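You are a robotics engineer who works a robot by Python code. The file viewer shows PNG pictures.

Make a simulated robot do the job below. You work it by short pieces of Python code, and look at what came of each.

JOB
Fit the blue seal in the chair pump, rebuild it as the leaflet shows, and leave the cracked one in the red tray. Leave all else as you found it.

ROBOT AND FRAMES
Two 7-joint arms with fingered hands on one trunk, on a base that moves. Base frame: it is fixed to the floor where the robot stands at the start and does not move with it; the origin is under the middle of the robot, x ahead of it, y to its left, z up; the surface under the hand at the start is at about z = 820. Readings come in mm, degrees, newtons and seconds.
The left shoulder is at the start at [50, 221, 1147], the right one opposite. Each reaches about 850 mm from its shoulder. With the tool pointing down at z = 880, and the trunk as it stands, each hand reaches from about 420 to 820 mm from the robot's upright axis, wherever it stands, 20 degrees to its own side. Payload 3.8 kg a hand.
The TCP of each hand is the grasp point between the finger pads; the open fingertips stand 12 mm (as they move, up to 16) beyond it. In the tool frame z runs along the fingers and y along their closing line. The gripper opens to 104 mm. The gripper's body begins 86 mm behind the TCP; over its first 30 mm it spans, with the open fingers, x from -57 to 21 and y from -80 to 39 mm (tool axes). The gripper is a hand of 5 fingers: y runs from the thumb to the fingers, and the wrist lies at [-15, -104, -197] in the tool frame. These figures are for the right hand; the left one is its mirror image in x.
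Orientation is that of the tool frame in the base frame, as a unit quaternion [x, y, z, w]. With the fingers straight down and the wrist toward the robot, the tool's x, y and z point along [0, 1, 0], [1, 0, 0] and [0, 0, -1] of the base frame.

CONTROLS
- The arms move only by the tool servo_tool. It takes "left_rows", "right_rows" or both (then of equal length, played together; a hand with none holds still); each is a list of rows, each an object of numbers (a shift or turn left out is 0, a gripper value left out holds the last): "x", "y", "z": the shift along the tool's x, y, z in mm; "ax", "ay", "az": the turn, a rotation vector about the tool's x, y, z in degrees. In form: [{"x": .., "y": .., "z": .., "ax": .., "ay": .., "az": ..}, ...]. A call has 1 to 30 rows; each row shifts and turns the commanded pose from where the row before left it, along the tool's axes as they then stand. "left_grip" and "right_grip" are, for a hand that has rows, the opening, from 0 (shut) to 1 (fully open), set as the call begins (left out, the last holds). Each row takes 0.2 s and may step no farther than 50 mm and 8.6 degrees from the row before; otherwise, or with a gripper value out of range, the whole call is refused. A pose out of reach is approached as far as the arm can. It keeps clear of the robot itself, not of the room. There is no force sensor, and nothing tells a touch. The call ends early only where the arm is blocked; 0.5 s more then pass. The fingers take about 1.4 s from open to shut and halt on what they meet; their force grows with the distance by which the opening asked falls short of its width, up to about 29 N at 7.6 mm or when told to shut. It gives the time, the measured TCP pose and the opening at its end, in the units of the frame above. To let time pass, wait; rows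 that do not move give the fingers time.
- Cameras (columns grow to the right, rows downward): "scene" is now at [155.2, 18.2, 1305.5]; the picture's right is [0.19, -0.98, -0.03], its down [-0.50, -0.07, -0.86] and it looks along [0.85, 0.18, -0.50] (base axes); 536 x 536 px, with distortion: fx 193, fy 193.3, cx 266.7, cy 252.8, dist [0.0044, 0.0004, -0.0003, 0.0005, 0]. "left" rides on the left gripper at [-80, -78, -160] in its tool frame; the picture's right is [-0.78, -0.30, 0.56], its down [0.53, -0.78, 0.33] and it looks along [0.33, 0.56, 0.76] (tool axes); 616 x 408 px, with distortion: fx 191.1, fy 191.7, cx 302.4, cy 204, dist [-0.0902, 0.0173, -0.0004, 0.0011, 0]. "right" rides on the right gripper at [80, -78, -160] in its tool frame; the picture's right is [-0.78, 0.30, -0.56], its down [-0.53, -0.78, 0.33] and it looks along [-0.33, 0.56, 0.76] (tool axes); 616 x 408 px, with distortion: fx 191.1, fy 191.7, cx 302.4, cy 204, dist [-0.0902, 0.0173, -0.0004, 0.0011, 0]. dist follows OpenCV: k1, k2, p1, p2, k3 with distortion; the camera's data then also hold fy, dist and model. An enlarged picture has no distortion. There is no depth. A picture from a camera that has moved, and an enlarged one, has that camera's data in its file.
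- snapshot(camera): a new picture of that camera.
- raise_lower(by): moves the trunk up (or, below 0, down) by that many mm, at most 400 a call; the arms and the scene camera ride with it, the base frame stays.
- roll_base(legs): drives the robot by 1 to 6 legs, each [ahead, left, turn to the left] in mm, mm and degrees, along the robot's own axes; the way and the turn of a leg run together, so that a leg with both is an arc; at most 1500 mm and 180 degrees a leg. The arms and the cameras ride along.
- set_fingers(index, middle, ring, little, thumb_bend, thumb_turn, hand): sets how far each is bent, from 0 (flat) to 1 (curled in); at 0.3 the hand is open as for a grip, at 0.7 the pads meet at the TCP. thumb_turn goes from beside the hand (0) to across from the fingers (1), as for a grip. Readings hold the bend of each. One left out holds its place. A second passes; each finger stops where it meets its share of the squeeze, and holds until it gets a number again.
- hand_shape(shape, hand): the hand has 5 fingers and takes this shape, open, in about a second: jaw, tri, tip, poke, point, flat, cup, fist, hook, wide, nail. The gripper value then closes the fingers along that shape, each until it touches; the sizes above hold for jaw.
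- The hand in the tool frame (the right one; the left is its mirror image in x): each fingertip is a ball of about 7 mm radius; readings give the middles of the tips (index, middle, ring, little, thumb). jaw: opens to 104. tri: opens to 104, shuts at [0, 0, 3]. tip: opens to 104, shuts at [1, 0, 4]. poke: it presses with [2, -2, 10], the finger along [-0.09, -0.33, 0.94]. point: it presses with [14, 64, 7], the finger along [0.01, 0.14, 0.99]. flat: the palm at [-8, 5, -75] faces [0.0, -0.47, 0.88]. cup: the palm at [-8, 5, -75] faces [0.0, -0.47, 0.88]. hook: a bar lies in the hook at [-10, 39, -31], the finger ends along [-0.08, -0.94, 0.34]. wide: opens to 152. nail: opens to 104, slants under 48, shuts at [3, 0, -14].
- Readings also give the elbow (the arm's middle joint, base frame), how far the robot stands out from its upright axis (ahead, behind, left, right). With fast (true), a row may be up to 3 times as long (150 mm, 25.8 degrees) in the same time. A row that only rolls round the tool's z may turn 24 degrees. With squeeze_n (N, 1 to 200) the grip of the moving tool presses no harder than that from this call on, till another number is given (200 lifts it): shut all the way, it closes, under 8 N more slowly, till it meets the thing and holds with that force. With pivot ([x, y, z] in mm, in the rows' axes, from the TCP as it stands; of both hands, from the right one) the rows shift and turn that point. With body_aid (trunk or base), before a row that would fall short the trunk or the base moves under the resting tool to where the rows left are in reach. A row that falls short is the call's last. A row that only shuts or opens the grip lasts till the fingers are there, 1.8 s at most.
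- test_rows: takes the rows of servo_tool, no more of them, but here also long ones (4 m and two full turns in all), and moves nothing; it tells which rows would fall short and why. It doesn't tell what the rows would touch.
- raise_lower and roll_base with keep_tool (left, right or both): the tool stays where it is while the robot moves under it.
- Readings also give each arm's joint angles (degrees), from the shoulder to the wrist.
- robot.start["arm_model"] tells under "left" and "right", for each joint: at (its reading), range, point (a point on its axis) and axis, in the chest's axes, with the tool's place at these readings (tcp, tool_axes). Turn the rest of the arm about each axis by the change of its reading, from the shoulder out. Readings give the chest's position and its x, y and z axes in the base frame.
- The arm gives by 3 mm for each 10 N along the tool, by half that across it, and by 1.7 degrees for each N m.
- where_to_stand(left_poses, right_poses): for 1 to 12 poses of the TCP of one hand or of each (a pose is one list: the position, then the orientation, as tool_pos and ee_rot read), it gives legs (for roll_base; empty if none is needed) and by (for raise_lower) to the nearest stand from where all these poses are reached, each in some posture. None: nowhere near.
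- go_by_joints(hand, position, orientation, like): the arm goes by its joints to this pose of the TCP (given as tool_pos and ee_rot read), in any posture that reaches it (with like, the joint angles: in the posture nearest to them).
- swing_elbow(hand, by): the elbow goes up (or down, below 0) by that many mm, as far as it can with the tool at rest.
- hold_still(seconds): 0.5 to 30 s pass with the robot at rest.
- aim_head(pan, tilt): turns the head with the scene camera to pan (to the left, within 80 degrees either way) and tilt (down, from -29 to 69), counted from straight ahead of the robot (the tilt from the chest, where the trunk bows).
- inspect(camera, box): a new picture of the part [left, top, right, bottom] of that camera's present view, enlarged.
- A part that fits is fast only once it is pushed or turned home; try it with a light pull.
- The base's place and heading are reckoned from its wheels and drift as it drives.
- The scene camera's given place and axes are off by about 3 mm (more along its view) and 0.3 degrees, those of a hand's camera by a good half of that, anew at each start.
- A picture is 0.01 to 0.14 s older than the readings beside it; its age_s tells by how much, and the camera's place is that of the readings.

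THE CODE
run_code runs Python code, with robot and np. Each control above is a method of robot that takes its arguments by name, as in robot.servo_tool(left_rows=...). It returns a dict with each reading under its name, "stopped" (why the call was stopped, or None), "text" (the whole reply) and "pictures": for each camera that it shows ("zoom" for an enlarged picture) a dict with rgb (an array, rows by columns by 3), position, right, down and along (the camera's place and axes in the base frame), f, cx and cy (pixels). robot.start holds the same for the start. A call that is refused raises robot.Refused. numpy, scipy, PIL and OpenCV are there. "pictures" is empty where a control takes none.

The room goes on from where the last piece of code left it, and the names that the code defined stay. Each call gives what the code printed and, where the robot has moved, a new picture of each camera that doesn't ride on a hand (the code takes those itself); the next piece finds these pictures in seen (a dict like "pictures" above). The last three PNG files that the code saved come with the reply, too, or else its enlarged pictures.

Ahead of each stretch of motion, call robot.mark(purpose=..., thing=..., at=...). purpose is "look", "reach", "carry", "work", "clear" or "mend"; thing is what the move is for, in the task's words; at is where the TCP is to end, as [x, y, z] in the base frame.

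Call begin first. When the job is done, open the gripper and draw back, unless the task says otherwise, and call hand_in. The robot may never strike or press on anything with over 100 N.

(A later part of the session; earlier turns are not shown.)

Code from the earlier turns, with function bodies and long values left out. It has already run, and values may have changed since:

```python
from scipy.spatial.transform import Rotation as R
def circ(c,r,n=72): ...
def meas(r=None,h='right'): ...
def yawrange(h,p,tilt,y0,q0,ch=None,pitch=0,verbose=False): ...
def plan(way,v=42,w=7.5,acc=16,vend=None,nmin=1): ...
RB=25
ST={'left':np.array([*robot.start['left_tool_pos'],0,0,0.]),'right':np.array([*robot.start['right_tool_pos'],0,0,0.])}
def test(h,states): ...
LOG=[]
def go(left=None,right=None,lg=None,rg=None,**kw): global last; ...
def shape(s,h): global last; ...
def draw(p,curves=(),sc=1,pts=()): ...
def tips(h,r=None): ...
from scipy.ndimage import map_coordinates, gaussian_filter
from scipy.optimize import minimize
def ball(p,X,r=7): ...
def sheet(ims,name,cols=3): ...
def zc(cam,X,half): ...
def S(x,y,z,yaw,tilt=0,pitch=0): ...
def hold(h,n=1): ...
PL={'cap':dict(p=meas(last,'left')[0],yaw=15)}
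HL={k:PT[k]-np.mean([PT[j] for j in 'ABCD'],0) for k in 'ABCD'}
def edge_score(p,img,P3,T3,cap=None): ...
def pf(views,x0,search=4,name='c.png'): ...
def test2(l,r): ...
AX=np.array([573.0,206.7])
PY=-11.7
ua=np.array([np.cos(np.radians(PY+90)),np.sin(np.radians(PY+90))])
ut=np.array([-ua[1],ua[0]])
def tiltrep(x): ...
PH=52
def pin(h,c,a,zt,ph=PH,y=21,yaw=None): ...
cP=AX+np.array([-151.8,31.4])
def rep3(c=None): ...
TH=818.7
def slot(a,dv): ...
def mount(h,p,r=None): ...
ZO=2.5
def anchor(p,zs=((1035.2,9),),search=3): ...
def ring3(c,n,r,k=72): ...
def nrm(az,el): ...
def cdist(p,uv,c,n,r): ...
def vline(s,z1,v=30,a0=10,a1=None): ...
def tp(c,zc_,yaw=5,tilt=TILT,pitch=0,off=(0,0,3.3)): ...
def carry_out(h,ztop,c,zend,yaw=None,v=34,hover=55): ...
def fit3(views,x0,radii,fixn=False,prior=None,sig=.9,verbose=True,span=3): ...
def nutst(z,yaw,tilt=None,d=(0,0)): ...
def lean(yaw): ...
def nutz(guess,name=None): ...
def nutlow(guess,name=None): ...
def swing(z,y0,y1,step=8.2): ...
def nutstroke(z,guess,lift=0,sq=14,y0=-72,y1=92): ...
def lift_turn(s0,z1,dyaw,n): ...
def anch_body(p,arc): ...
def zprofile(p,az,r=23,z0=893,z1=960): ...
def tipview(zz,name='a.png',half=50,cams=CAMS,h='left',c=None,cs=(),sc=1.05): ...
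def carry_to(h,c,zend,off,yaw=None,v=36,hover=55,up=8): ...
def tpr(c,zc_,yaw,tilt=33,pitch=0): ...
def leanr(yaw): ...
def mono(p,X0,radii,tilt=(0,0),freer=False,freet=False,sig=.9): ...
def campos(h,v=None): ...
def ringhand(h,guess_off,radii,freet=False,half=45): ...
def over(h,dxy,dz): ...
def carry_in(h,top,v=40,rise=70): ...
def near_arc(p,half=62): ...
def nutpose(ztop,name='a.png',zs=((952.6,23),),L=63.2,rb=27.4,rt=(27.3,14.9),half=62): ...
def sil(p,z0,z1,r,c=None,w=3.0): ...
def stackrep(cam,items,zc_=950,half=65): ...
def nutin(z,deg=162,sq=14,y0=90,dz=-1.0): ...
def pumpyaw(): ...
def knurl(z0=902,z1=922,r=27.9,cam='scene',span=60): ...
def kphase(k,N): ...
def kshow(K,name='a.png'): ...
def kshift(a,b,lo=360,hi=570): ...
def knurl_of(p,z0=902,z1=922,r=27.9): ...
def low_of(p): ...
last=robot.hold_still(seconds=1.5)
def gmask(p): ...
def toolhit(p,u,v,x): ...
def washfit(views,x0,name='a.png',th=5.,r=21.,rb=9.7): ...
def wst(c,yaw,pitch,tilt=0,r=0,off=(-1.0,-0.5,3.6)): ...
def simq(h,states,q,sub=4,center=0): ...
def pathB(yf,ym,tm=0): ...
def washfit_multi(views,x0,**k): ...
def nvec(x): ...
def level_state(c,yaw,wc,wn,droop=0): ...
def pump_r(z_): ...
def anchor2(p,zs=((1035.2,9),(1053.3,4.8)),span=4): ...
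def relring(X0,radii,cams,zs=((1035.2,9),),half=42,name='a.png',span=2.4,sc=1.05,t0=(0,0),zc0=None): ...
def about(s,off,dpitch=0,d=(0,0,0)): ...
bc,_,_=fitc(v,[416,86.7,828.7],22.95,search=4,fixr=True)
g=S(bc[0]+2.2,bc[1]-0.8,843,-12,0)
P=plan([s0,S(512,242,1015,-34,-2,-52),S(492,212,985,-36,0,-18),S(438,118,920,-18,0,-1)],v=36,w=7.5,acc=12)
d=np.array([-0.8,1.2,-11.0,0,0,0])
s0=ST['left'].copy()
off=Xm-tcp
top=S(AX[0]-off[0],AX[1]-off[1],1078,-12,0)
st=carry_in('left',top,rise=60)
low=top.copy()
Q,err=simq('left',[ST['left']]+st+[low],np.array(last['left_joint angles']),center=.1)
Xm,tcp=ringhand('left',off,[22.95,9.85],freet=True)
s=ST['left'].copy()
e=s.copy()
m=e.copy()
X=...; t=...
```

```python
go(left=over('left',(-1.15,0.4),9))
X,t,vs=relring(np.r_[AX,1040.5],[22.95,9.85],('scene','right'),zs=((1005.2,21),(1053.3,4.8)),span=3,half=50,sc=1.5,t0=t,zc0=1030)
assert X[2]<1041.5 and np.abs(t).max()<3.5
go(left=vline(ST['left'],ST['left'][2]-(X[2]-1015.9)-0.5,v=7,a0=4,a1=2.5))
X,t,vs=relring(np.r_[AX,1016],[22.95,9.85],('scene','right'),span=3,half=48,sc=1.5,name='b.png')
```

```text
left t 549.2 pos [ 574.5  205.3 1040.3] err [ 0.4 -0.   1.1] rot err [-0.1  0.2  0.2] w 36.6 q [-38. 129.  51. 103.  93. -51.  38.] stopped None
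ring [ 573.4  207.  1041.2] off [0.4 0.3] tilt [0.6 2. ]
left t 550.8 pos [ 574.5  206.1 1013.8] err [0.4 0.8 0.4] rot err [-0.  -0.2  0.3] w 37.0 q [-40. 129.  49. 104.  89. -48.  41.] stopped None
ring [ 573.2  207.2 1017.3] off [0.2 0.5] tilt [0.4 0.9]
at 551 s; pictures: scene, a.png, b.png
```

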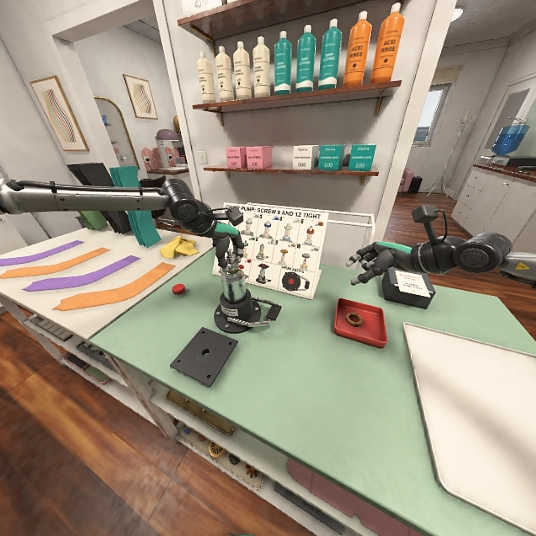

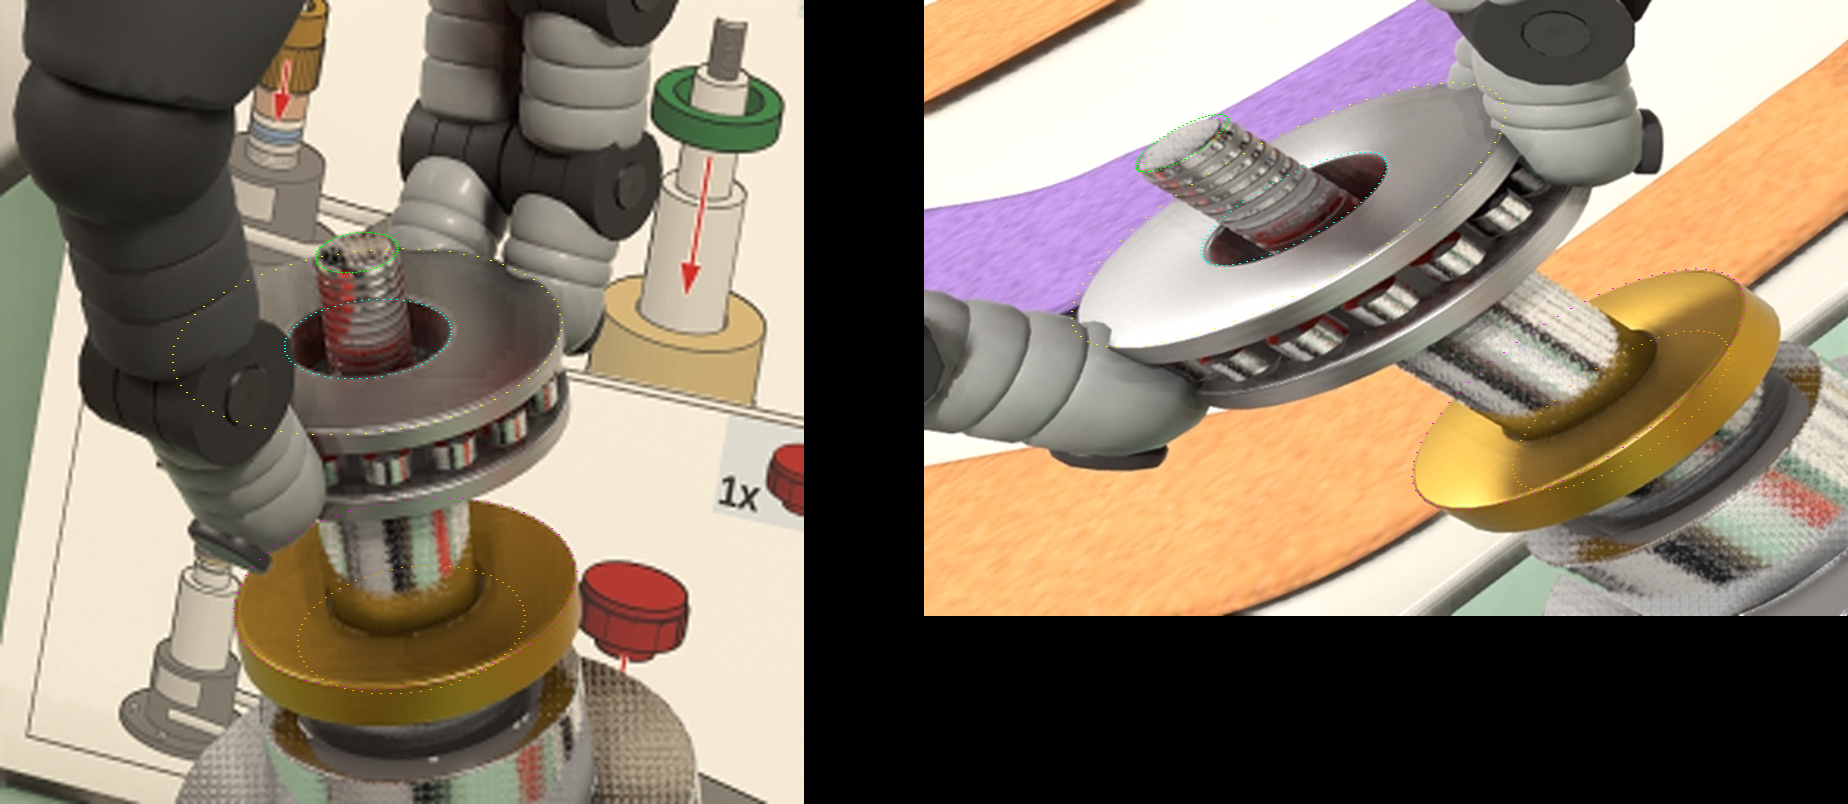

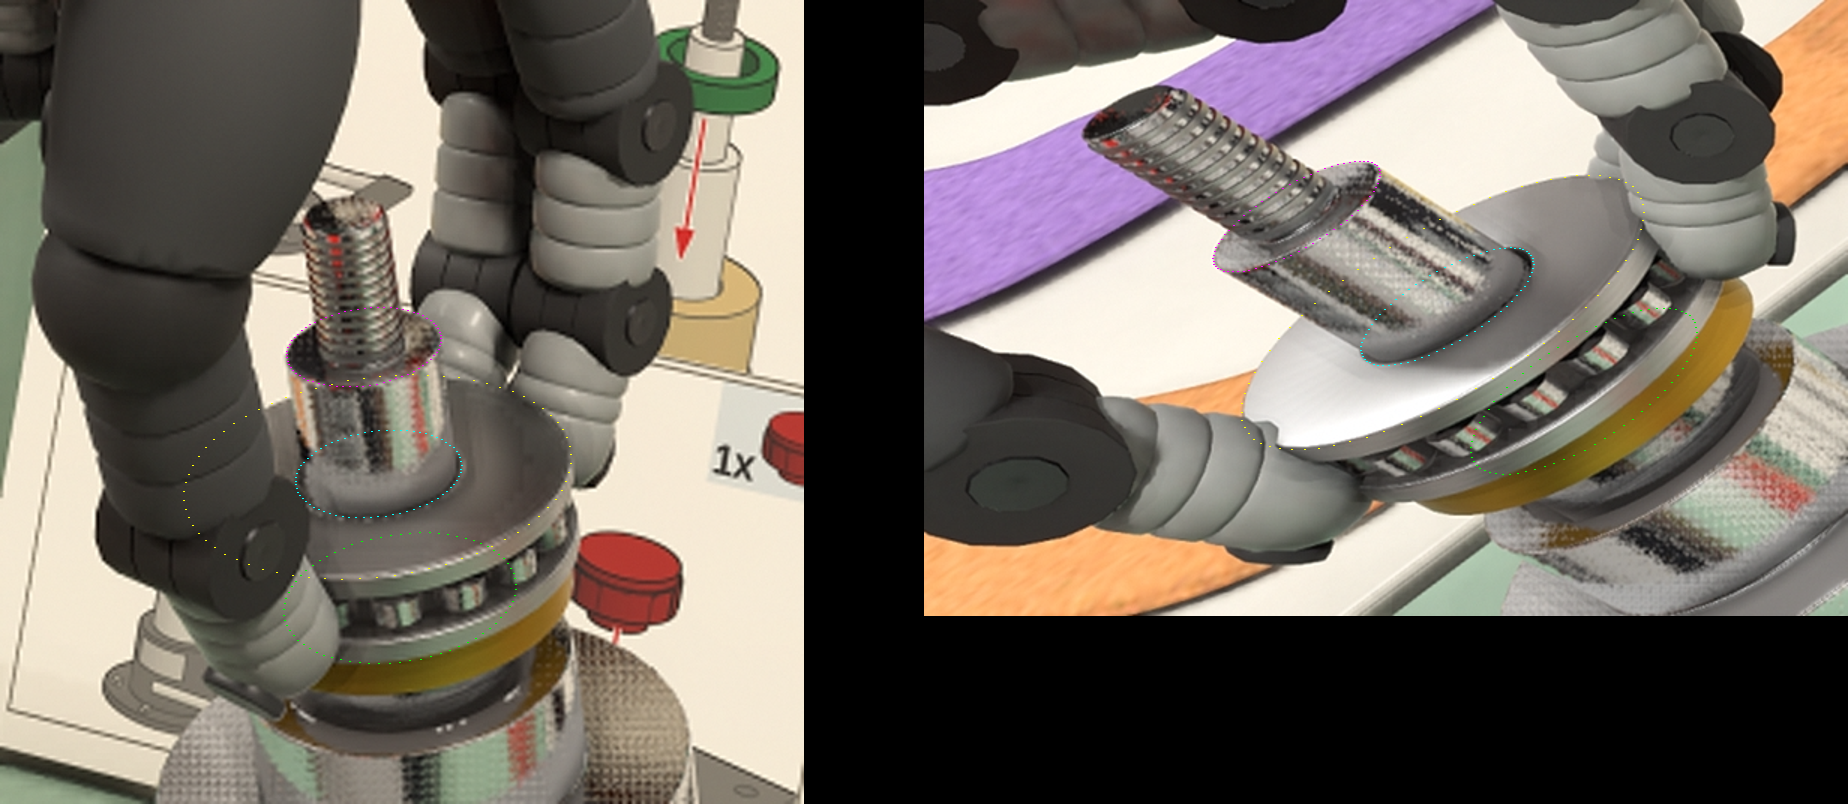

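```python
print('PH',PH,'TH',TH,'cP',cP,'PY',PY,'HL',HL,'RB',RB)
print(PL['plate'])
for r in LOG:
    if 95<r['t']<150: print(r['t'],r['left_tool_pos'],r['right_tool_pos'],r['left_gripper_width'],r['right_gripper_width'],np.round(r['left_joint angles']).astype(int).tolist(),np.round(r['right_joint angles']).astype(int).tolist())
```

```text
PH 52 TH 818.7 cP [421.2 238.1] PY -11.7 HL {'A': array([-33.9,  54.2,  -0. ]), 'B': array([-54.1, -33.9,   0. ]), 'C': array([ 33.8, -54.2,  -0. ]), 'D': array([54.2, 33.9,  0. ])} RB 25
{'left': array([435.1, 302.9, 841.9,  78.3,   0. ,  38. ]), 'right': array([ 408.2,  173.1,  841.9, -101.7,    0. ,   38. ]), 'c': array([420.5, 241. , 837.4,  -0. ,   0.2,   0.8])}
102.4 [587.4, 243.7, 1112.3] [575.0, 164.2, 1112.5] 161.4 161.9 [123, 41, -107, 53, 128, -99, 94] [105, -1, -70, 55, -87, 89, -22]
107.4 [588.2, 224.5, 1088.3] [575.3, 164.4, 1112.2] 153.0 161.9 [120, 42, -106, 57, 127, -96, 95] [105, -1, -70, 55, -87, 89, -22]
108.8 [587.2, 224.5, 1088.7] [578.8, 181.1, 1090.2] 153.0 161.9 [120, 42, -106, 57, 127, -96, 95] [107, -2, -79, 52, -80, 82, -22]
110.1 [585.5, 220.3, 1092.5] [579.6, 188.1, 1088.6] 153.4 162.0 [120, 42, -106, 58, 127, -96, 96] [109, -4, -82, 50, -77, 81, -23]
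111.7 [585.5, 221.5, 1098.7] [580.9, 189.3, 1097.7] 153.7 162.5 [121, 41, -105, 57, 127, -97, 96] [110, -5, -82, 48, -76, 82, -24]
113.3 [588.7, 239.1, 1100.8] [576.0, 168.9, 1096.0] 153.0 162.0 [116, 42, -105, 49, 135, -99, 89] [108, 8, -85, 66, -72, 69, -21]
114.8 [587.4, 227.1, 1095.6] [580.2, 178.8, 1094.4] 153.3 162.0 [117, 42, -105, 52, 135, -97, 91] [108, 5, -85, 62, -73, 70, -22]
115.9 [585.3, 229.6, 1102.9] [575.5, 187.4, 1101.2] 153.4 163.3 [116, 46, -103, 56, 136, -94, 91] [110, 4, -86, 63, -75, 71, -20]
120.1 [580.6, 227.9, 1143.6] [573.4, 188.7, 1145.3] 156.9 160.2 [118, 45, -100, 54, 137, -97, 92] [114, 1, -84, 59, -74, 74, -20]
121.9 [586.2, 307.9, 1049.7] [563.6, 105.7, 1050.1] 156.9 160.2 [118, 49, -108, 59, 118, -94, 94] [110, 9, -90, 66, -74, 84, -26]
125.4 [582.1, 280.5, 1035.5] [565.4, 132.5, 1036.6] 27.4 28.0 [120, 49, -111, 65, 120, -91, 98] [109, 4, -90, 60, -74, 83, -27]
126.9 [578.7, 249.1, 1037.2] [568.6, 166.3, 1037.2] 27.7 27.8 [120, 48, -110, 69, 119, -89, 103] [109, -4, -90, 51, -74, 83, -28]
129.6 [579.1, 249.2, 1038.3] [569.2, 167.3, 1036.5] 7.2 8.7 [120, 48, -110, 69, 120, -89, 103] [108, -3, -90, 52, -74, 83, -28]
130.9 [579.8, 248.2, 1052.7] [568.1, 166.0, 1050.5] 7.1 8.6 [121, 47, -109, 68, 120, -91, 103] [110, -4, -89, 51, -74, 84, -28]
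134.6 [430.2, 279.1, 859.6] [412.5, 198.5, 857.9] 8.2 7.6 [112, 75, -120, 105, 105, -71, 103] [100, 2, -105, 91, -89, 60, 10]
136.1 [430.6, 278.7, 859.2] [412.4, 198.9, 857.5] 26.8 27.4 [112, 75, -120, 105, 105, -71, 103] [99, 3, -105, 91, -90, 60, 10]
137.8 [430.9, 279.7, 841.3] [411.8, 196.2, 842.4] 21.6 22.9 [113, 73, -122, 112, 88, -72, 117] [96, -7, -102, 79, -90, 76, 8]
139.4 [434.5, 300.5, 842.9] [408.2, 173.9, 842.9] 23.7 24.6 [113, 75, -121, 110, 89, -73, 113] [92, -2, -98, 85, -96, 81, 9]
144.3 [575.2, 206.9, 1044.2] [591.9, -109.4, 1009.8] 66.9 67.7 [122, 57, -104, 102, 82, -62, 38] [102, 59, -96, 102, -88, 31, -123]
145.4 [571.9, 206.9, 1017.8] [592.1, -109.5, 1009.7] 66.9 67.7 [122, 57, -108, 104, 80, -59, 39] [102, 60, -96, 102, -88, 31, -123]
147.5 [573.0, 206.6, 1016.8] [592.4, -109.5, 1009.6] 35.9 67.7 [122, 57, -108, 104, 80, -59, 39] [102, 60, -96, 102, -88, 31, -123]
148.6 [572.6, 205.9, 1026.4] [592.0, -110.0, 1009.3] 35.9 67.7 [123, 57, -107, 104, 81, -61, 39] [102, 60, -96, 102, -88, 31, -123]
at 551 s; pictures: none, as the robot has not moved
```

```python
q0=np.array(last['left_joint angles'])
print('mirrored',yawrange('left',np.array([*AX,1055]),0,0,q0))
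print('normal',yawrange('left',np.array([*AX,1055]),0,0,np.array([122,57,-104,102,82,-62,38.])))
for nm,s in [('plate table',PL['plate']['left']),('plate lift',S(430.2,279.1,859.6,78.3,0,52)),('mid',S(500,262,1060,78.3,0,52)),('plate top',S(579.8,248.2,1085,78.3,0,52)),('plate seat',S(579.1,249.2,1038,78.3,0,52)),('cap',S(636,458,838,15,0))]:
    q=q0.copy();a_=ST['left']
    Q,err=simq('left',[a_+(s-a_)*k for k in np.linspace(0,1,12)],q,sub=2,center=.2);print(nm,round(err,1),Q[-1].round())
print(test('left',[S(574,206,1055,y,0) for y in (-12,30,70,112)]));print(test('left',[S(574,206,1055,y,0) for y in (-12,-50,-70,-96)]))
```

```text
mirrored [(-104, array([-62., 144.,  71.,  55., 144., -91., -86.])), (56, array([-54., 144.,  71.,  92.,  77., -99., 106.]))]
normal [(-128, array([ 112.,   23., -101.,   34.,  137., -112., -109.])), (120, array([ 130.,    8., -138.,   53.,  120., -112.,  144.]))]
plate table 0.0 [-38. 118.  22. 110. 102. -58. 111.]
plate lift 0.0 [-39. 114.  24. 106. 117. -58.  98.]
mid 0.0 [-35. 124.  46.  88. 129. -85. 100.]
plate top 0.0 [-50. 139.  58.  61. 130. -93.  93.]
plate seat 0.0 [-52. 137.  55.  66. 130. -86.  93.]
cap 0.0 [-59. 131.  27.  70.  98. -23.  39.]
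left hand would fall short: row 4 (row 4: joint 1, 2, 6 at its end (1 is at the shoulder); short by 2.0 mm and 43.0 degrees; another posture of the arm reaches the last pose; with body_aid the robot looks for a place from which the rows are in reach)
every row is in reach
at 551 s; pictures: scene
```

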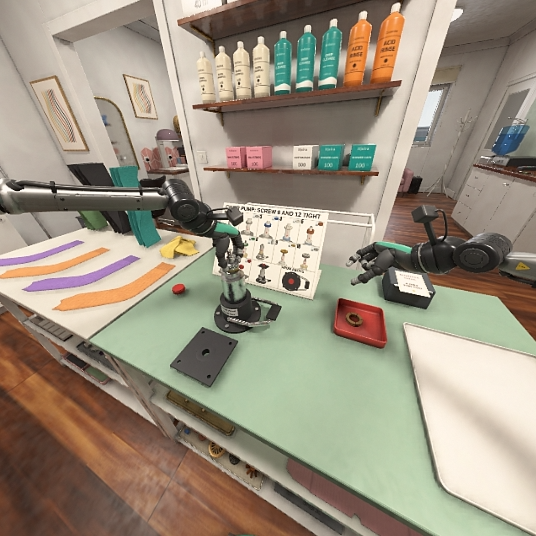

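```python
robot.mark(purpose='clear',thing='bearing (part 10)',at=[566,270,1032])
go(left=hold('left',3),lg=0.58)
X,t,vs=relring(np.r_[AX,1017],[22.95,9.85],('scene','right'),span=3,half=48,sc=1.5,name='b.png')
print(zprofile(vs[0],range(225,255,2),r=22.95,z0=1002,z1=1020));print(zprofile(vs[1],range(255,285,2),r=22.95,z0=1002,z1=1020))
vp=[zc('scene',[420.5,241,837],85)]
xp,res=pf([(vp[0],'ABCD')],PL['plate']['c']);print(xp);tiltrep(xp)
cT=np.array([420.6,241.0]);ZT=827.2
gl=pin('left',cT,80,ZT,38,18);gr=pin('right',cT,80,ZT,38,18);print(gl,gr)
s0=ST['left'].copy();m=s0.copy();m[:2]+=[-6,62];m[2]+=18;m[3]=-2
l2=S(485,345,965,45,0,22);l3=gl.copy();l3[:2]+=22*ua;l3[2]+=42
Lr=plan([s0,m,l2,l3,gl],v=36,acc=12,vend=6)
r2=S(475,50,965,-58,19,22);r3=gr.copy();r3[:2]-=22*ua;r3[2]+=42
Rr=plan([ST['right'],r2,r3,gr],v=36,acc=12,vend=6)
print(len(Lr),len(Rr),test2(Lr,Rr)[:400])
for h,st in (('left',Lr),('right',Rr)):
    Q,err=simq(h,[ST[h]]+st,np.array(last[h+'_joint angles']),center=.1);print(h,err,np.abs(np.diff(Q,axis=0)).max(0).round(),Q[-1].round())
```

```text
left t 552.5 pos [ 575.1  205.7 1012.9] err [ 1.   0.4 -0.5] rot err [-0.1  0.2  0.3] w 59.2 q [-40. 129.  49. 104.  89. -48.  41.] stopped None
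ring [ 573.   207.2 1017.2] off [0.  0.5] tilt [0.2 0.1]
[(np.float64(1005.9), np.float64(11.8)), (np.float64(1008.2), np.float64(3.9)), (np.float64(1008.9), np.float64(11.3)), (np.float64(1010.7), np.float64(6.1)), (np.float64(1012.5), np.float64(1.2)), (np.float64(1014.0), np.float64(9.3)), (np.float64(1014.9), np.float64(20.5)), (np.float64(1017.2), np.float64(5.3)), (np.float64(1017.9), np.float64(7.9))]
[(np.float64(1003.4), np.float64(2.0)), (np.float64(1005.7), np.float64(17.0)), (np.float64(1008.1), np.float64(8.4)), (np.float64(1008.9), np.float64(25.1)), (np.float64(1010.4), np.float64(9.8)), (np.float64(1011.7), np.float64(1.1)), (np.float64(1013.5), np.float64(14.1)), (np.float64(1014.7), np.float64(33.4)), (np.float64(1017.2), np.float64(10.4)), (np.float64(1017.9), np.float64(15.7))]
[420.5 241.1 837.4  -0.    0.1   0.8]
centre [420.5 241.1 837.4] left up -0.0 near up 0.1 yaw -12.1
[434.9 307.8 841.4  78.3   0.   38. ] [ 407.2  174.   841.4 -101.7    0.    38. ]
19 22 every row is in reach
left fingertips at the last pose, as now bent (base frame): [[449.0, 332.0, 816.0], [431.0, 336.0, 816.0], [416.0, 341.0, 889.0], [406.0, 346.0, 895.0], [429.0, 277.0, 863.0]]
right fingertips at the last pose, as now bent (base frame): [[401.0, 149.0, 818.0], [394.0, 150.0, 883.0], [376.0, 151.0, 891.0], [365.0, 150.0, 897.0], [413.0, 205.0, 864.0]]
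left 6.87429441225494e-13 [3. 2. 2. 1. 2. 4. 6.] [-36. 119.  20. 110. 103. -57. 110.]
right 7.212621278796132e-13 [ 3.  5.  3.  4. 10.  8. 13.] [  95.   -2. -101.   85.  -92.   78.    9.]
at 553 s; pictures: scene, b.png, c.png
```

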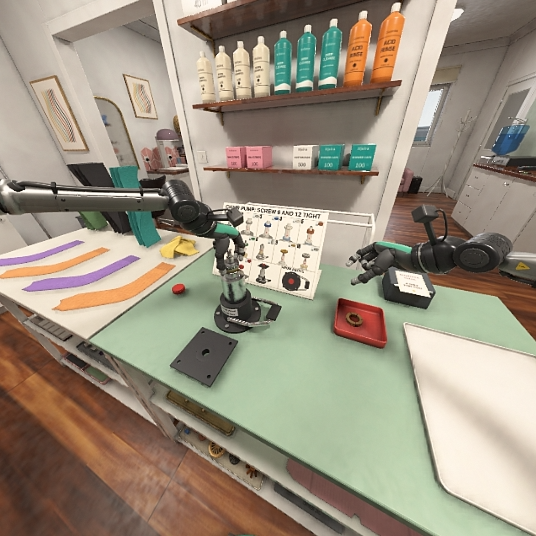

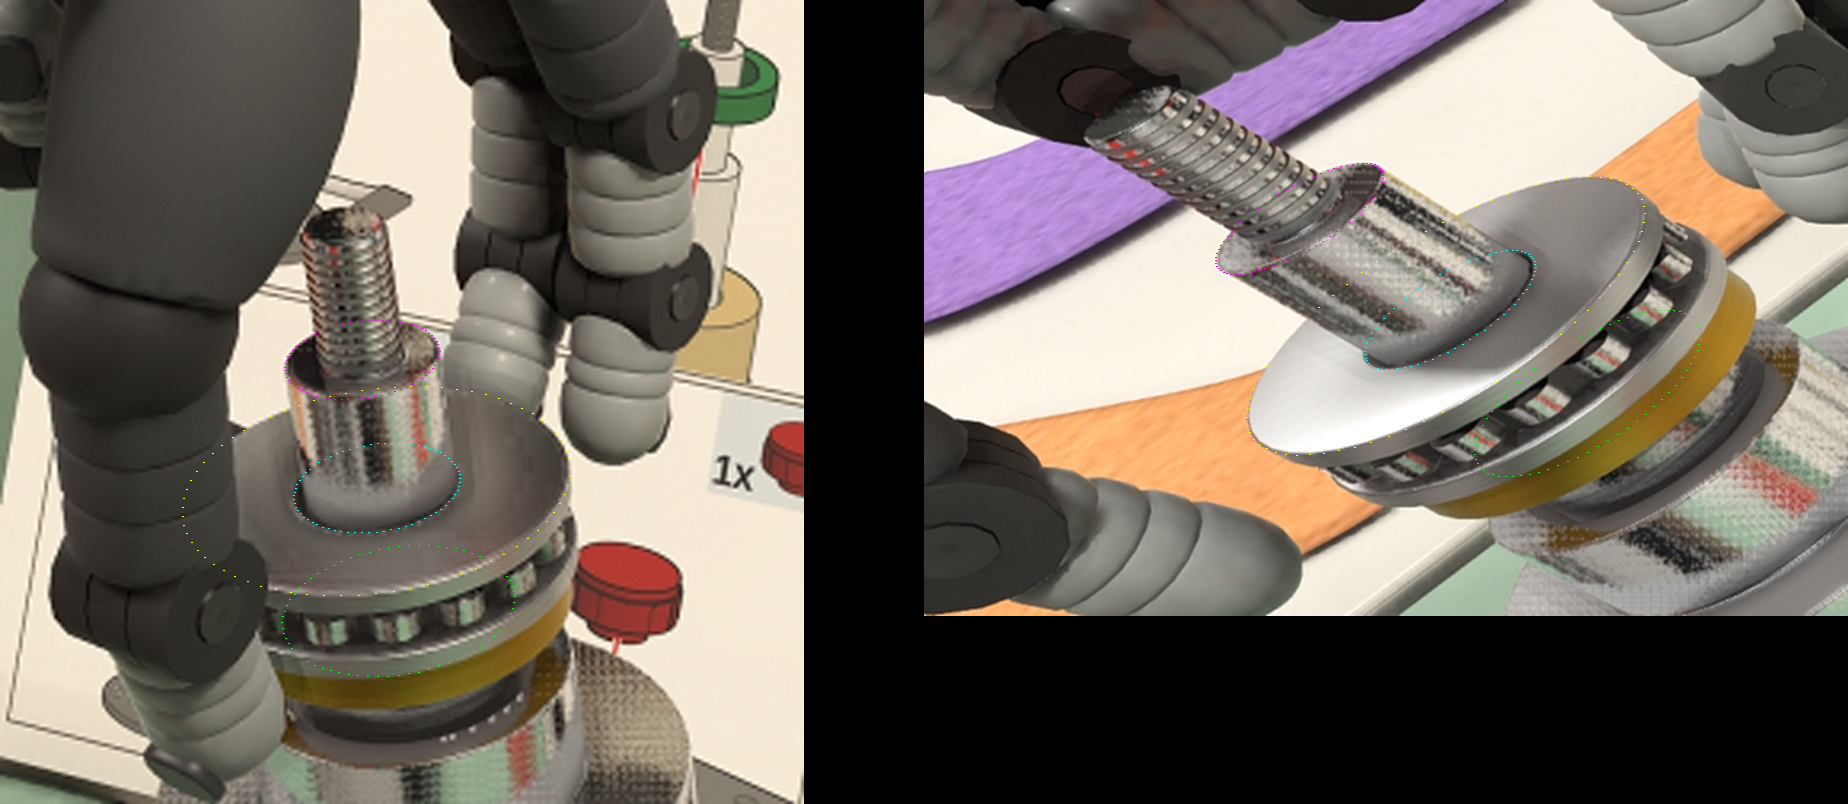

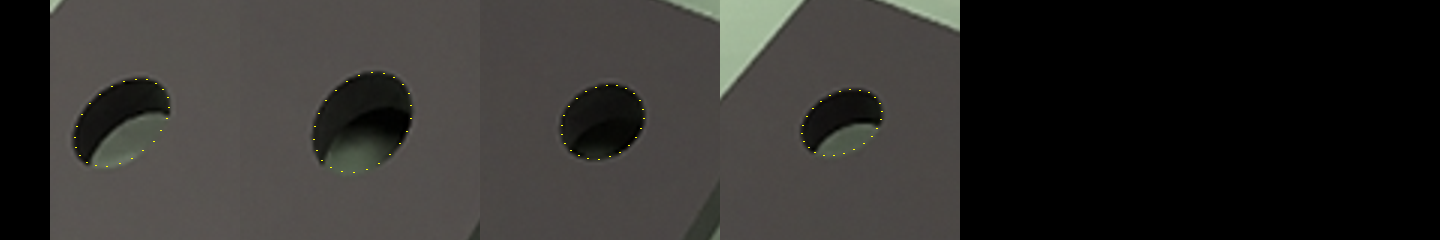

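```python
shape('tri','right')
ST['right'][:3]+=[0.3,0.3,1.0];ST['left'][:3]+=[0.5,0.5,0]
gl=pin('left',cT,80,ZT+5,38,18);gr=pin('right',cT,80,ZT+5,38,18)
s0=ST['left'].copy();m=s0.copy();m[:2]+=[-6,62];m[2]+=18;m[3]=-2
l3=gl.copy();l3[:2]+=22*ua;l3[2]+=42;r3=gr.copy();r3[:2]-=22*ua;r3[2]+=42
Lr=plan([s0,m,l2,l3,gl],v=36,acc=12,vend=6,nmin=22);Rr=plan([ST['right'],r2,r3,gr],v=36,acc=12,vend=6)
robot.mark(purpose='reach',thing='square plate (part 11)',at=[float(v) for v in gl[:3]])
go(left=Lr[:5],right=Rr[:5],rg=0.21)
go(left=Lr[5:],right=Rr[5:],lg=0.21,rg=0.21)
rep3(cT)
def handview(c,zz,name='a.png',half=32,a=70):
    ims=[]
    for h,sg in (('left',1),('right',-1)):
        P=np.r_[c+sg*a*ua,zz];t=tips(h)[[0,1,4]]-[0,0,ZO]
        for cam in ('scene',h):
            v=zc(cam,P,half);sq=np.array([np.r_[c+60*(i*ua+j*ut),zz] for i,j in [(sg,k) for k in np.linspace(-1,1,40)]])
            ims.append(draw(v,[ball(v,x) for x in t]+[sq],1.3))
    sheet(ims,name,2)
handview(cT,837.5)
```

```text
tri [[7.9, 54.7, 3.9], [-8.4, 53.3, 3.4], [-25.1, -6.4, -56.2], [-36.1, -8.4, -62.0], [0.2, -58.5, 2.1]] [0.32, 0.35, 0.95, 0.96, 0.33, 0.97] 99.8
left t 555.0 pos [ 550.3  282.  1018.6] err [-2.3 -0.6 -0.1] rot err [0.1 0.  0.2] w 59.2 q [-34. 122.  44. 106.  86. -59.  53.] stopped None
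right t 555.0 pos [544.3 -52.2 990. ] err [-2.3 -3.  -3.6] rot err [ 0.2  0.2 -0.2] w 23.4 q [ 108.   51. -100.  116. -119.   54.  -72.] stopped None
left t 558.7 pos [435.4 309.1 845.5] err [ 0.5  1.3 -0.9] rot err [ 0.4 -0.   0.1] w 23.3 q [-44. 112.  31. 110.  97. -64. 111.] stopped None
right t 558.7 pos [407.2 173.9 846.8] err [-0.  -0.1  0.4] rot err [-0.2  0.1 -0.2] w 22.2 q [ 91.  -2. -96.  85. -97.  82.   9.] stopped None
left tips a [81.5 82.4 52.8] t [-9.   8.4 -0.4] z [830.6 831.3 855. ] w 23.3
right tips a [-80.2 -79.4 -51.7] t [-9.1  8.6 -0. ] z [832.4 832.5 856.1] w 22.2
at 559 s; pictures: scene, a.png
```

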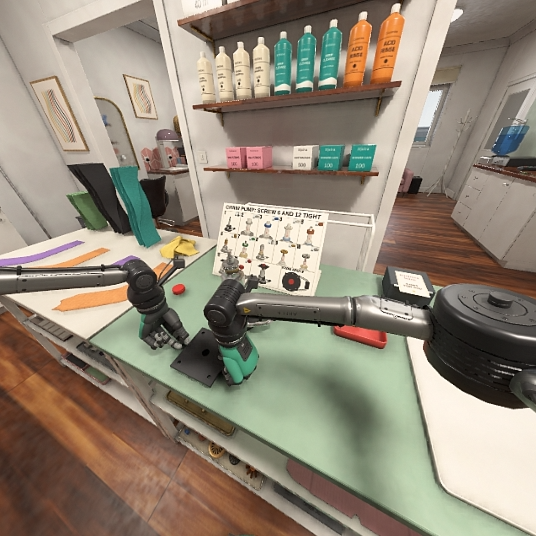

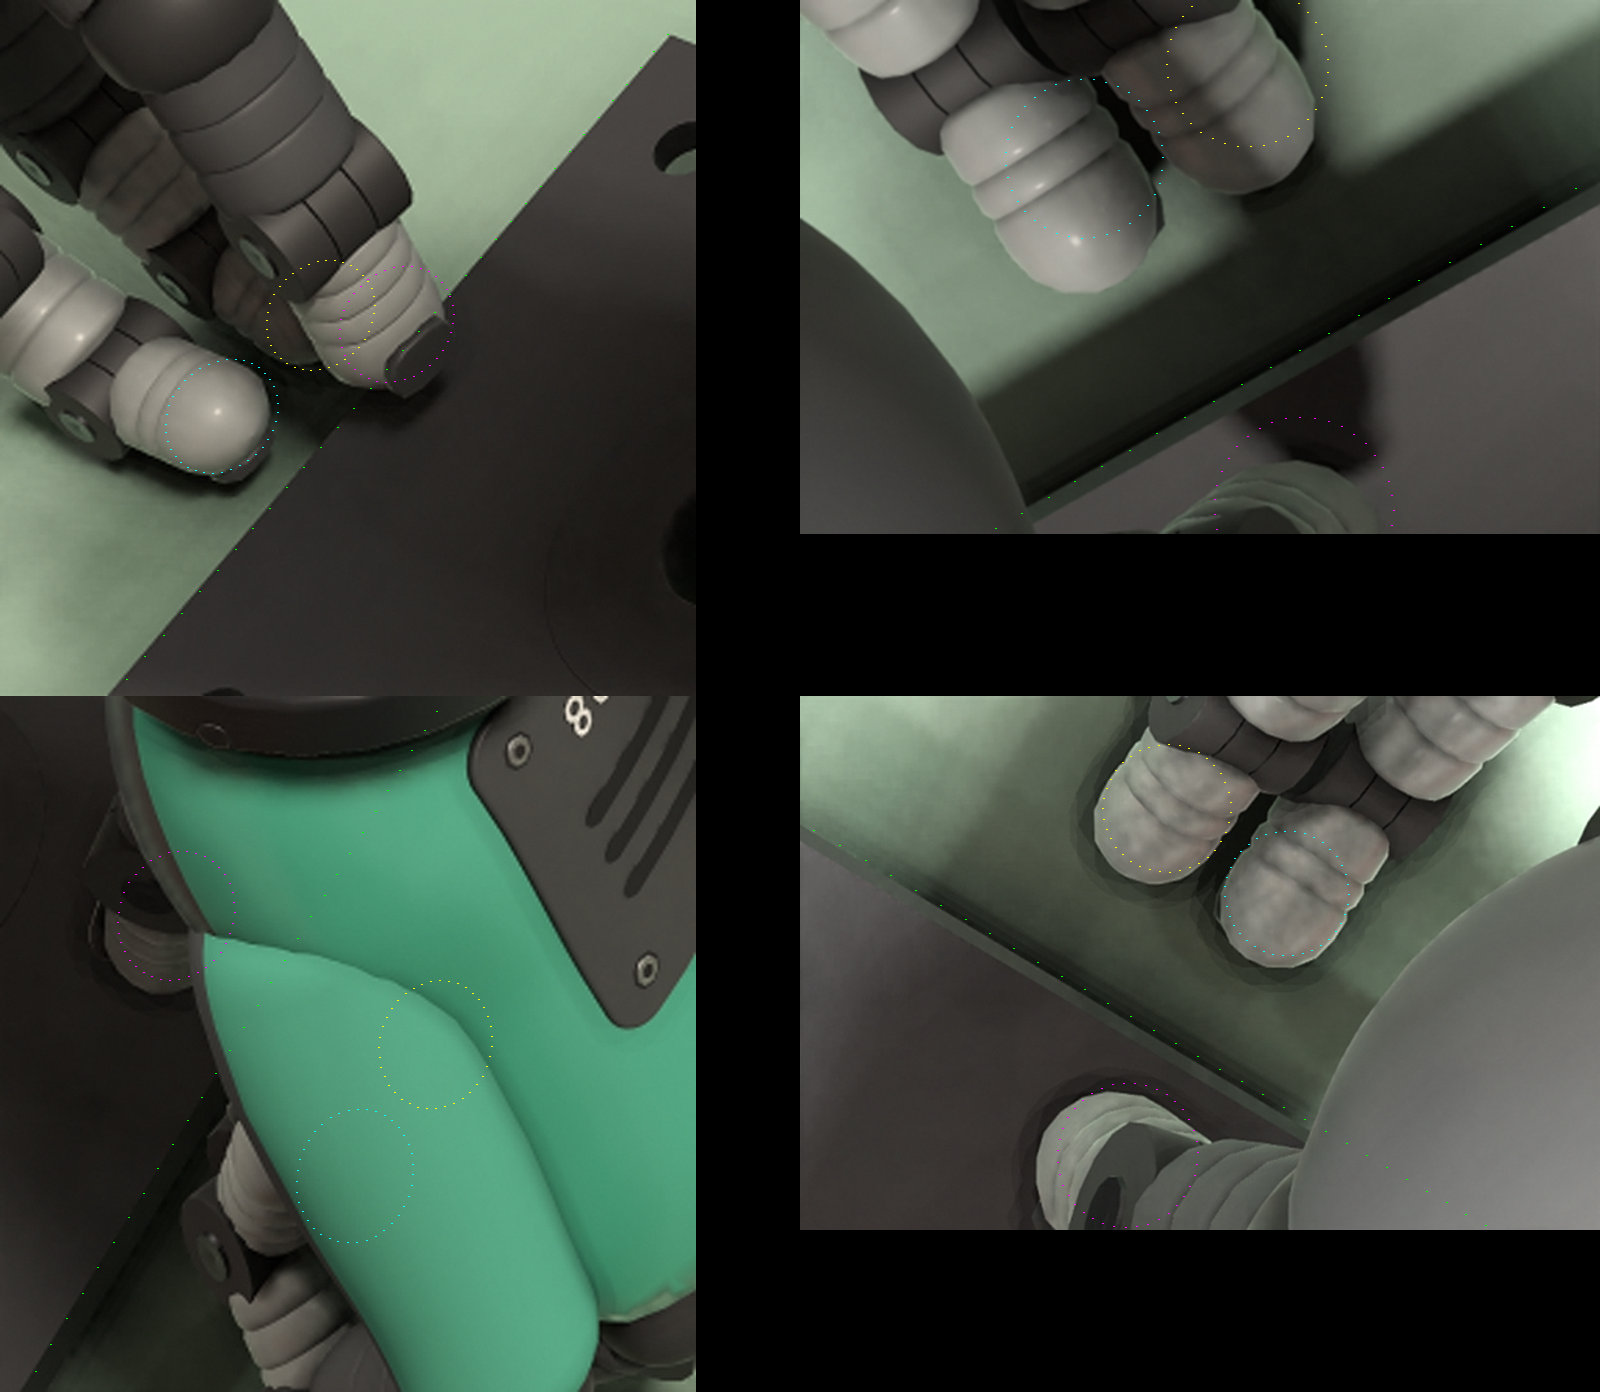

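```python
def platecam(cam,x,name=None,half=75,span=4,free=False):
    """pose of the plate as this camera sees it (translation only unless free)"""
    v=zc(cam,x[:3],half);img=gaussian_filter(v['rgb'].astype(float),(.8,.8,0));img=np.sqrt(img)*16
    t=np.linspace(0,2*np.pi,40,endpoint=False);U=np.c_[np.cos(t),np.sin(t),0*t];Tg=np.c_[-np.sin(t),np.cos(t),0*t]
    P=[HL[k]+4.3*U for k in 'ABCD']+[9.6*U];G=[Tg]*5
    e1=np.array(HL['D'])+np.array(HL['A']);e1/=np.linalg.norm(e1);e2=np.cross([0,0,1.],e1);ss=np.linspace(-55,55,30)
    for a,b in ((e1,e2),(-e1,e2),(e2,e1),(-e2,e1)): P.append(60*a+np.outer(ss,b));G.append(np.tile(b,(30,1)))
    P=np.vstack(P);G=np.vstack(G)
    w=x[:3]-v['position'];w/=np.linalg.norm(w);a=np.cross(w,[0,0,1.]);a/=np.linalg.norm(a);b=np.cross(w,a)
    def un(y): return np.r_[x[:3]+y[0]*a+y[1]*b+y[2]*w,x[3:]+(y[3:6] if free else 0)]
    def sc(y):
        z_=un(y);M=R.from_rotvec(np.radians(z_[3:])).as_matrix();return -np.mean(edge_score(v,img,z_[:3]+P@M.T,G@M.T))
    g=np.arange(-span,span+.01,.5);_,i,j,k=min((sc(np.array([i,j,k,0,0,0.])),i,j,k) for i in g for j in g for k in (-2,0,2))
    o=minimize(sc,[i,j,k,0,0,0],method='Powell',options=dict(xtol=.01,ftol=1e-5,direc=np.diag([.2,.2,.6,.3,.3,.3])));z_=un(o.x)
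    M=R.from_rotvec(np.radians(z_[3:])).as_matrix()
    return z_,draw(v,[z_[:3]+P@M.T],1.4)
ims=[];TRUE={}
for h in ('left','right'):
    z_,im=platecam(h,xp);ims.append(im);tc=campos(h)-(z_[:3]-xp[:3]);TRUE[h]=tc
    T=meas(last,h)[1];t=tc+np.array(last[h+'_fingertips'])[[0,1,4]]@T.T
    print(h,'plate seen',z_[:3],'true-ST',tc-ST[h][:3],'tips a',(t[:,:2]-cT)@ua,'t',(t[:,:2]-cT)@ut,'z',t[:,2])
sheet(ims,'a.png',2)
```

```text
left plate seen [420.2 239.6 839.1] true-ST [-0.2  1.7 -1.2] tips a [81.6 82.6 53. ] t [-8.3  9.1  0.3] z [830.4 831.  854.8]
right plate seen [423.8 242.4 838.1] true-ST [-2.4 -0.7 -1.8] tips a [-81.2 -80.4 -52.7] t [-6.9 10.8  2.2] z [830.3 830.3 854. ]
at 559 s; pictures: a.png
```

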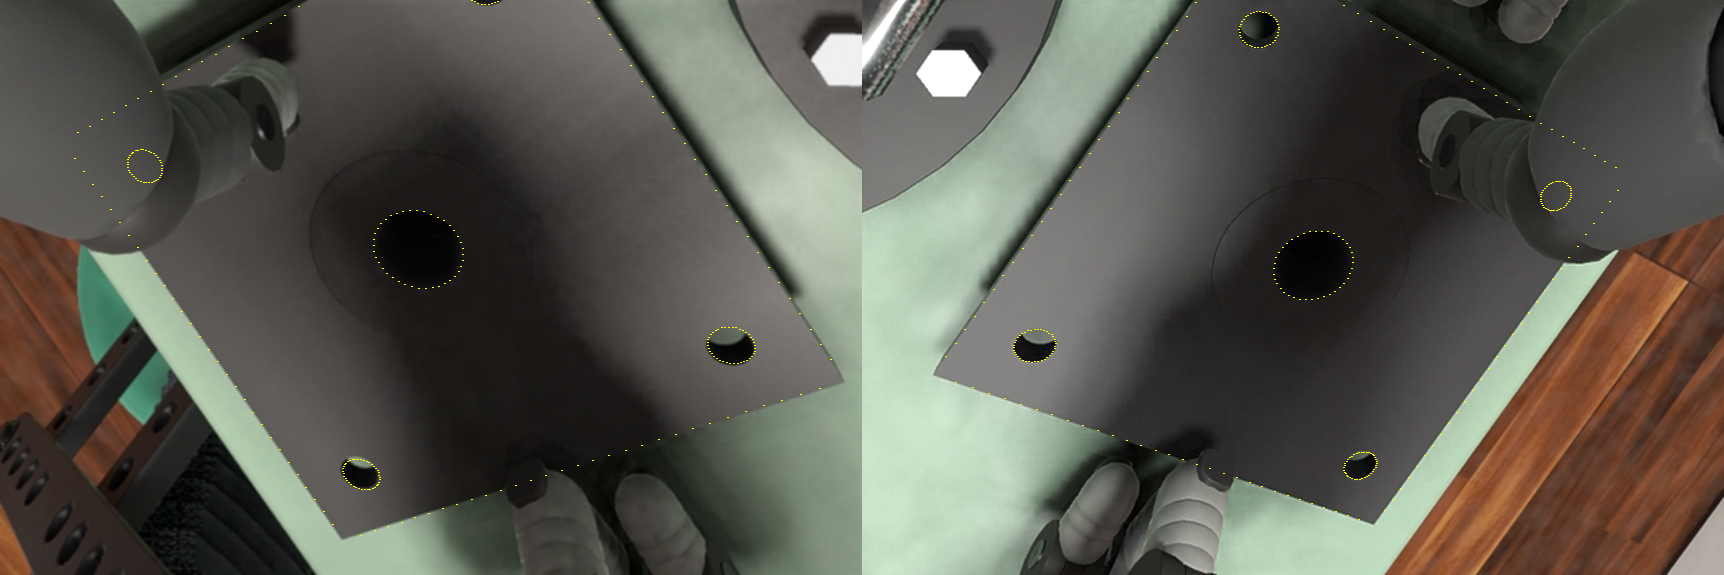

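```python
ST['left'][:3]+=[-0.1,1.6,-1.1];ST['right'][:3]+=[-1.8,-0.5,-1.3]
ZT=827.4
way=[(77,828.6),(72,ZT),(66,ZT),(61,ZT),(57.5,ZT),(56,ZT)]
go(left=[pin('left',cT,a,z_,38,18) for a,z_ in way],right=[pin('right',cT,a,z_,38,18) for a,z_ in way])
rep3(cT)
x2,im=platecam('scene',xp,free=True);print(x2);tiltrep(x2)
handview(cT,835,a=62)
```

```text
left t 560.4 pos [428.6 284.4 842.1] err [-1.5  0.1  0.5] rot err [ 0.7 -0.1  0.1] w 24.5 q [-44. 114.  32. 113.  96. -63. 116.] stopped None
right t 560.4 pos [412.1 197.3 843. ] err [-0.  -0.2  1.4] rot err [-0.7  0.2 -0. ] w 22.5 q [ 89.  -6. -94.  78. -99.  85.   7.] stopped None
left tips a [57.5 55.7 27.1] t [-7.5  7.9  1.2] z [827.3 829.5 851.5] w 24.5
right tips a [-57.8 -58.1 -27.7] t [-9.2  8.5 -0.1] z [826.  827.5 852.1] w 22.5
[418.9 245.3 839.9  -1.2   0.1   0.9]
centre [418.9 245.3 839.9] left up -1.2 near up -0.2 yaw -12.0
at 561 s; pictures: scene, a.png
```

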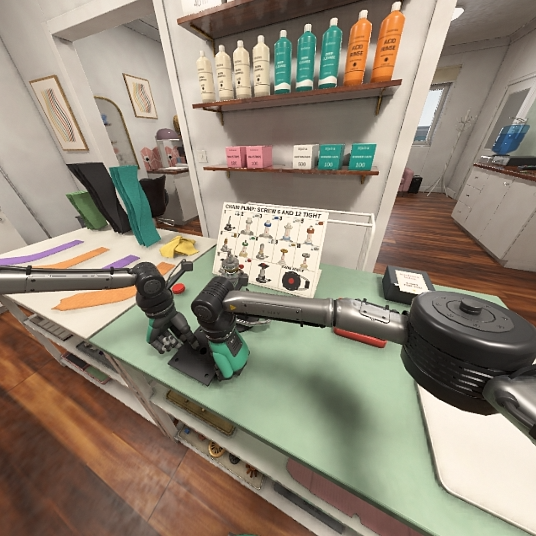

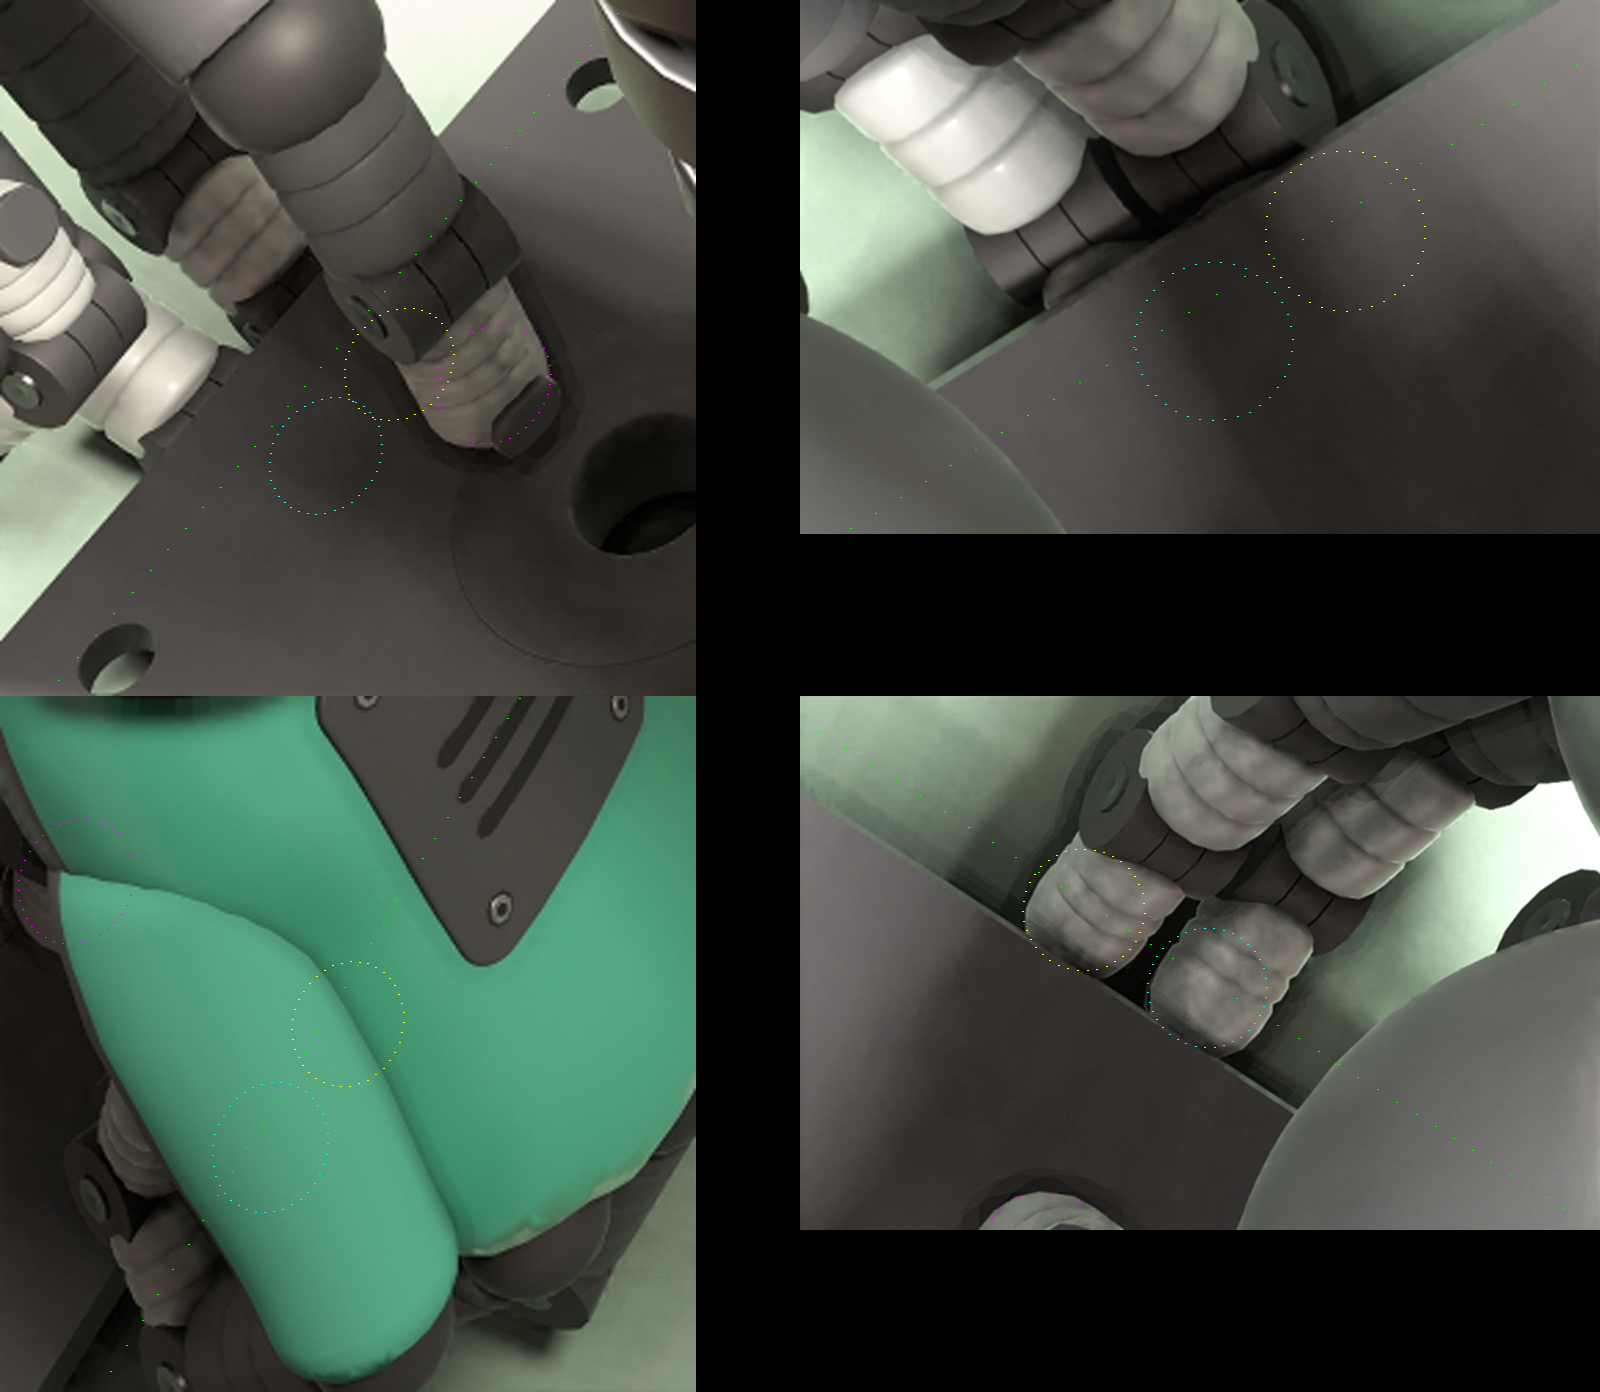

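```python
def platerep(x0,name='a.png',span=5,cams=('scene','left','right')):
    ims=[];out={}
    for cam in cams:
        z_,im=platecam(cam,np.array(x0,float),span=span,free=True);z_,im=platecam(cam,z_,span=1,free=True);ims.append(im.resize((int(im.width*.75),int(im.height*.75))));out[cam]=z_
        print(cam,end=' ');tiltrep(z_)
        if cam!='scene':
            T=meas(last,cam)[1];t=campos(cam)+np.array(last[cam+'_fingertips'])[[0,1,4]]@T.T-z_[:3]
            M=R.from_rotvec(np.radians(z_[3:])).as_matrix();Rz=R.from_euler('z',z_[5],degrees=True).as_matrix();t=t@M@Rz.T
            print('    tips in plate frame a',t[:,:2]@ua,'t',t[:,:2]@ut,'z',t[:,2])
    sheet(ims,name,3);return out
o=platerep(xp+np.r_[5.5*ua,2.3,-1,0,0])
```

```text
scene centre [418.8 245.  840.2] left up -1.4 near up -0.1 yaw -12.1
left centre [421.5 247.4 840.1] left up 2.5 near up -0.8 yaw -12.8
    tips in plate frame a [51.1 49.5 21.9] t [-7.4  7.9  0.9] z [-15.  -12.5  10.6]
right centre [424.1 247.5 839.3] left up 2.5 near up -1.0 yaw -12.7
    tips in plate frame a [-66.9 -67.2 -35.7] t [-7.3 10.4  1.5] z [-10.9  -9.1  14.1]
at 561 s; pictures: a.png
```

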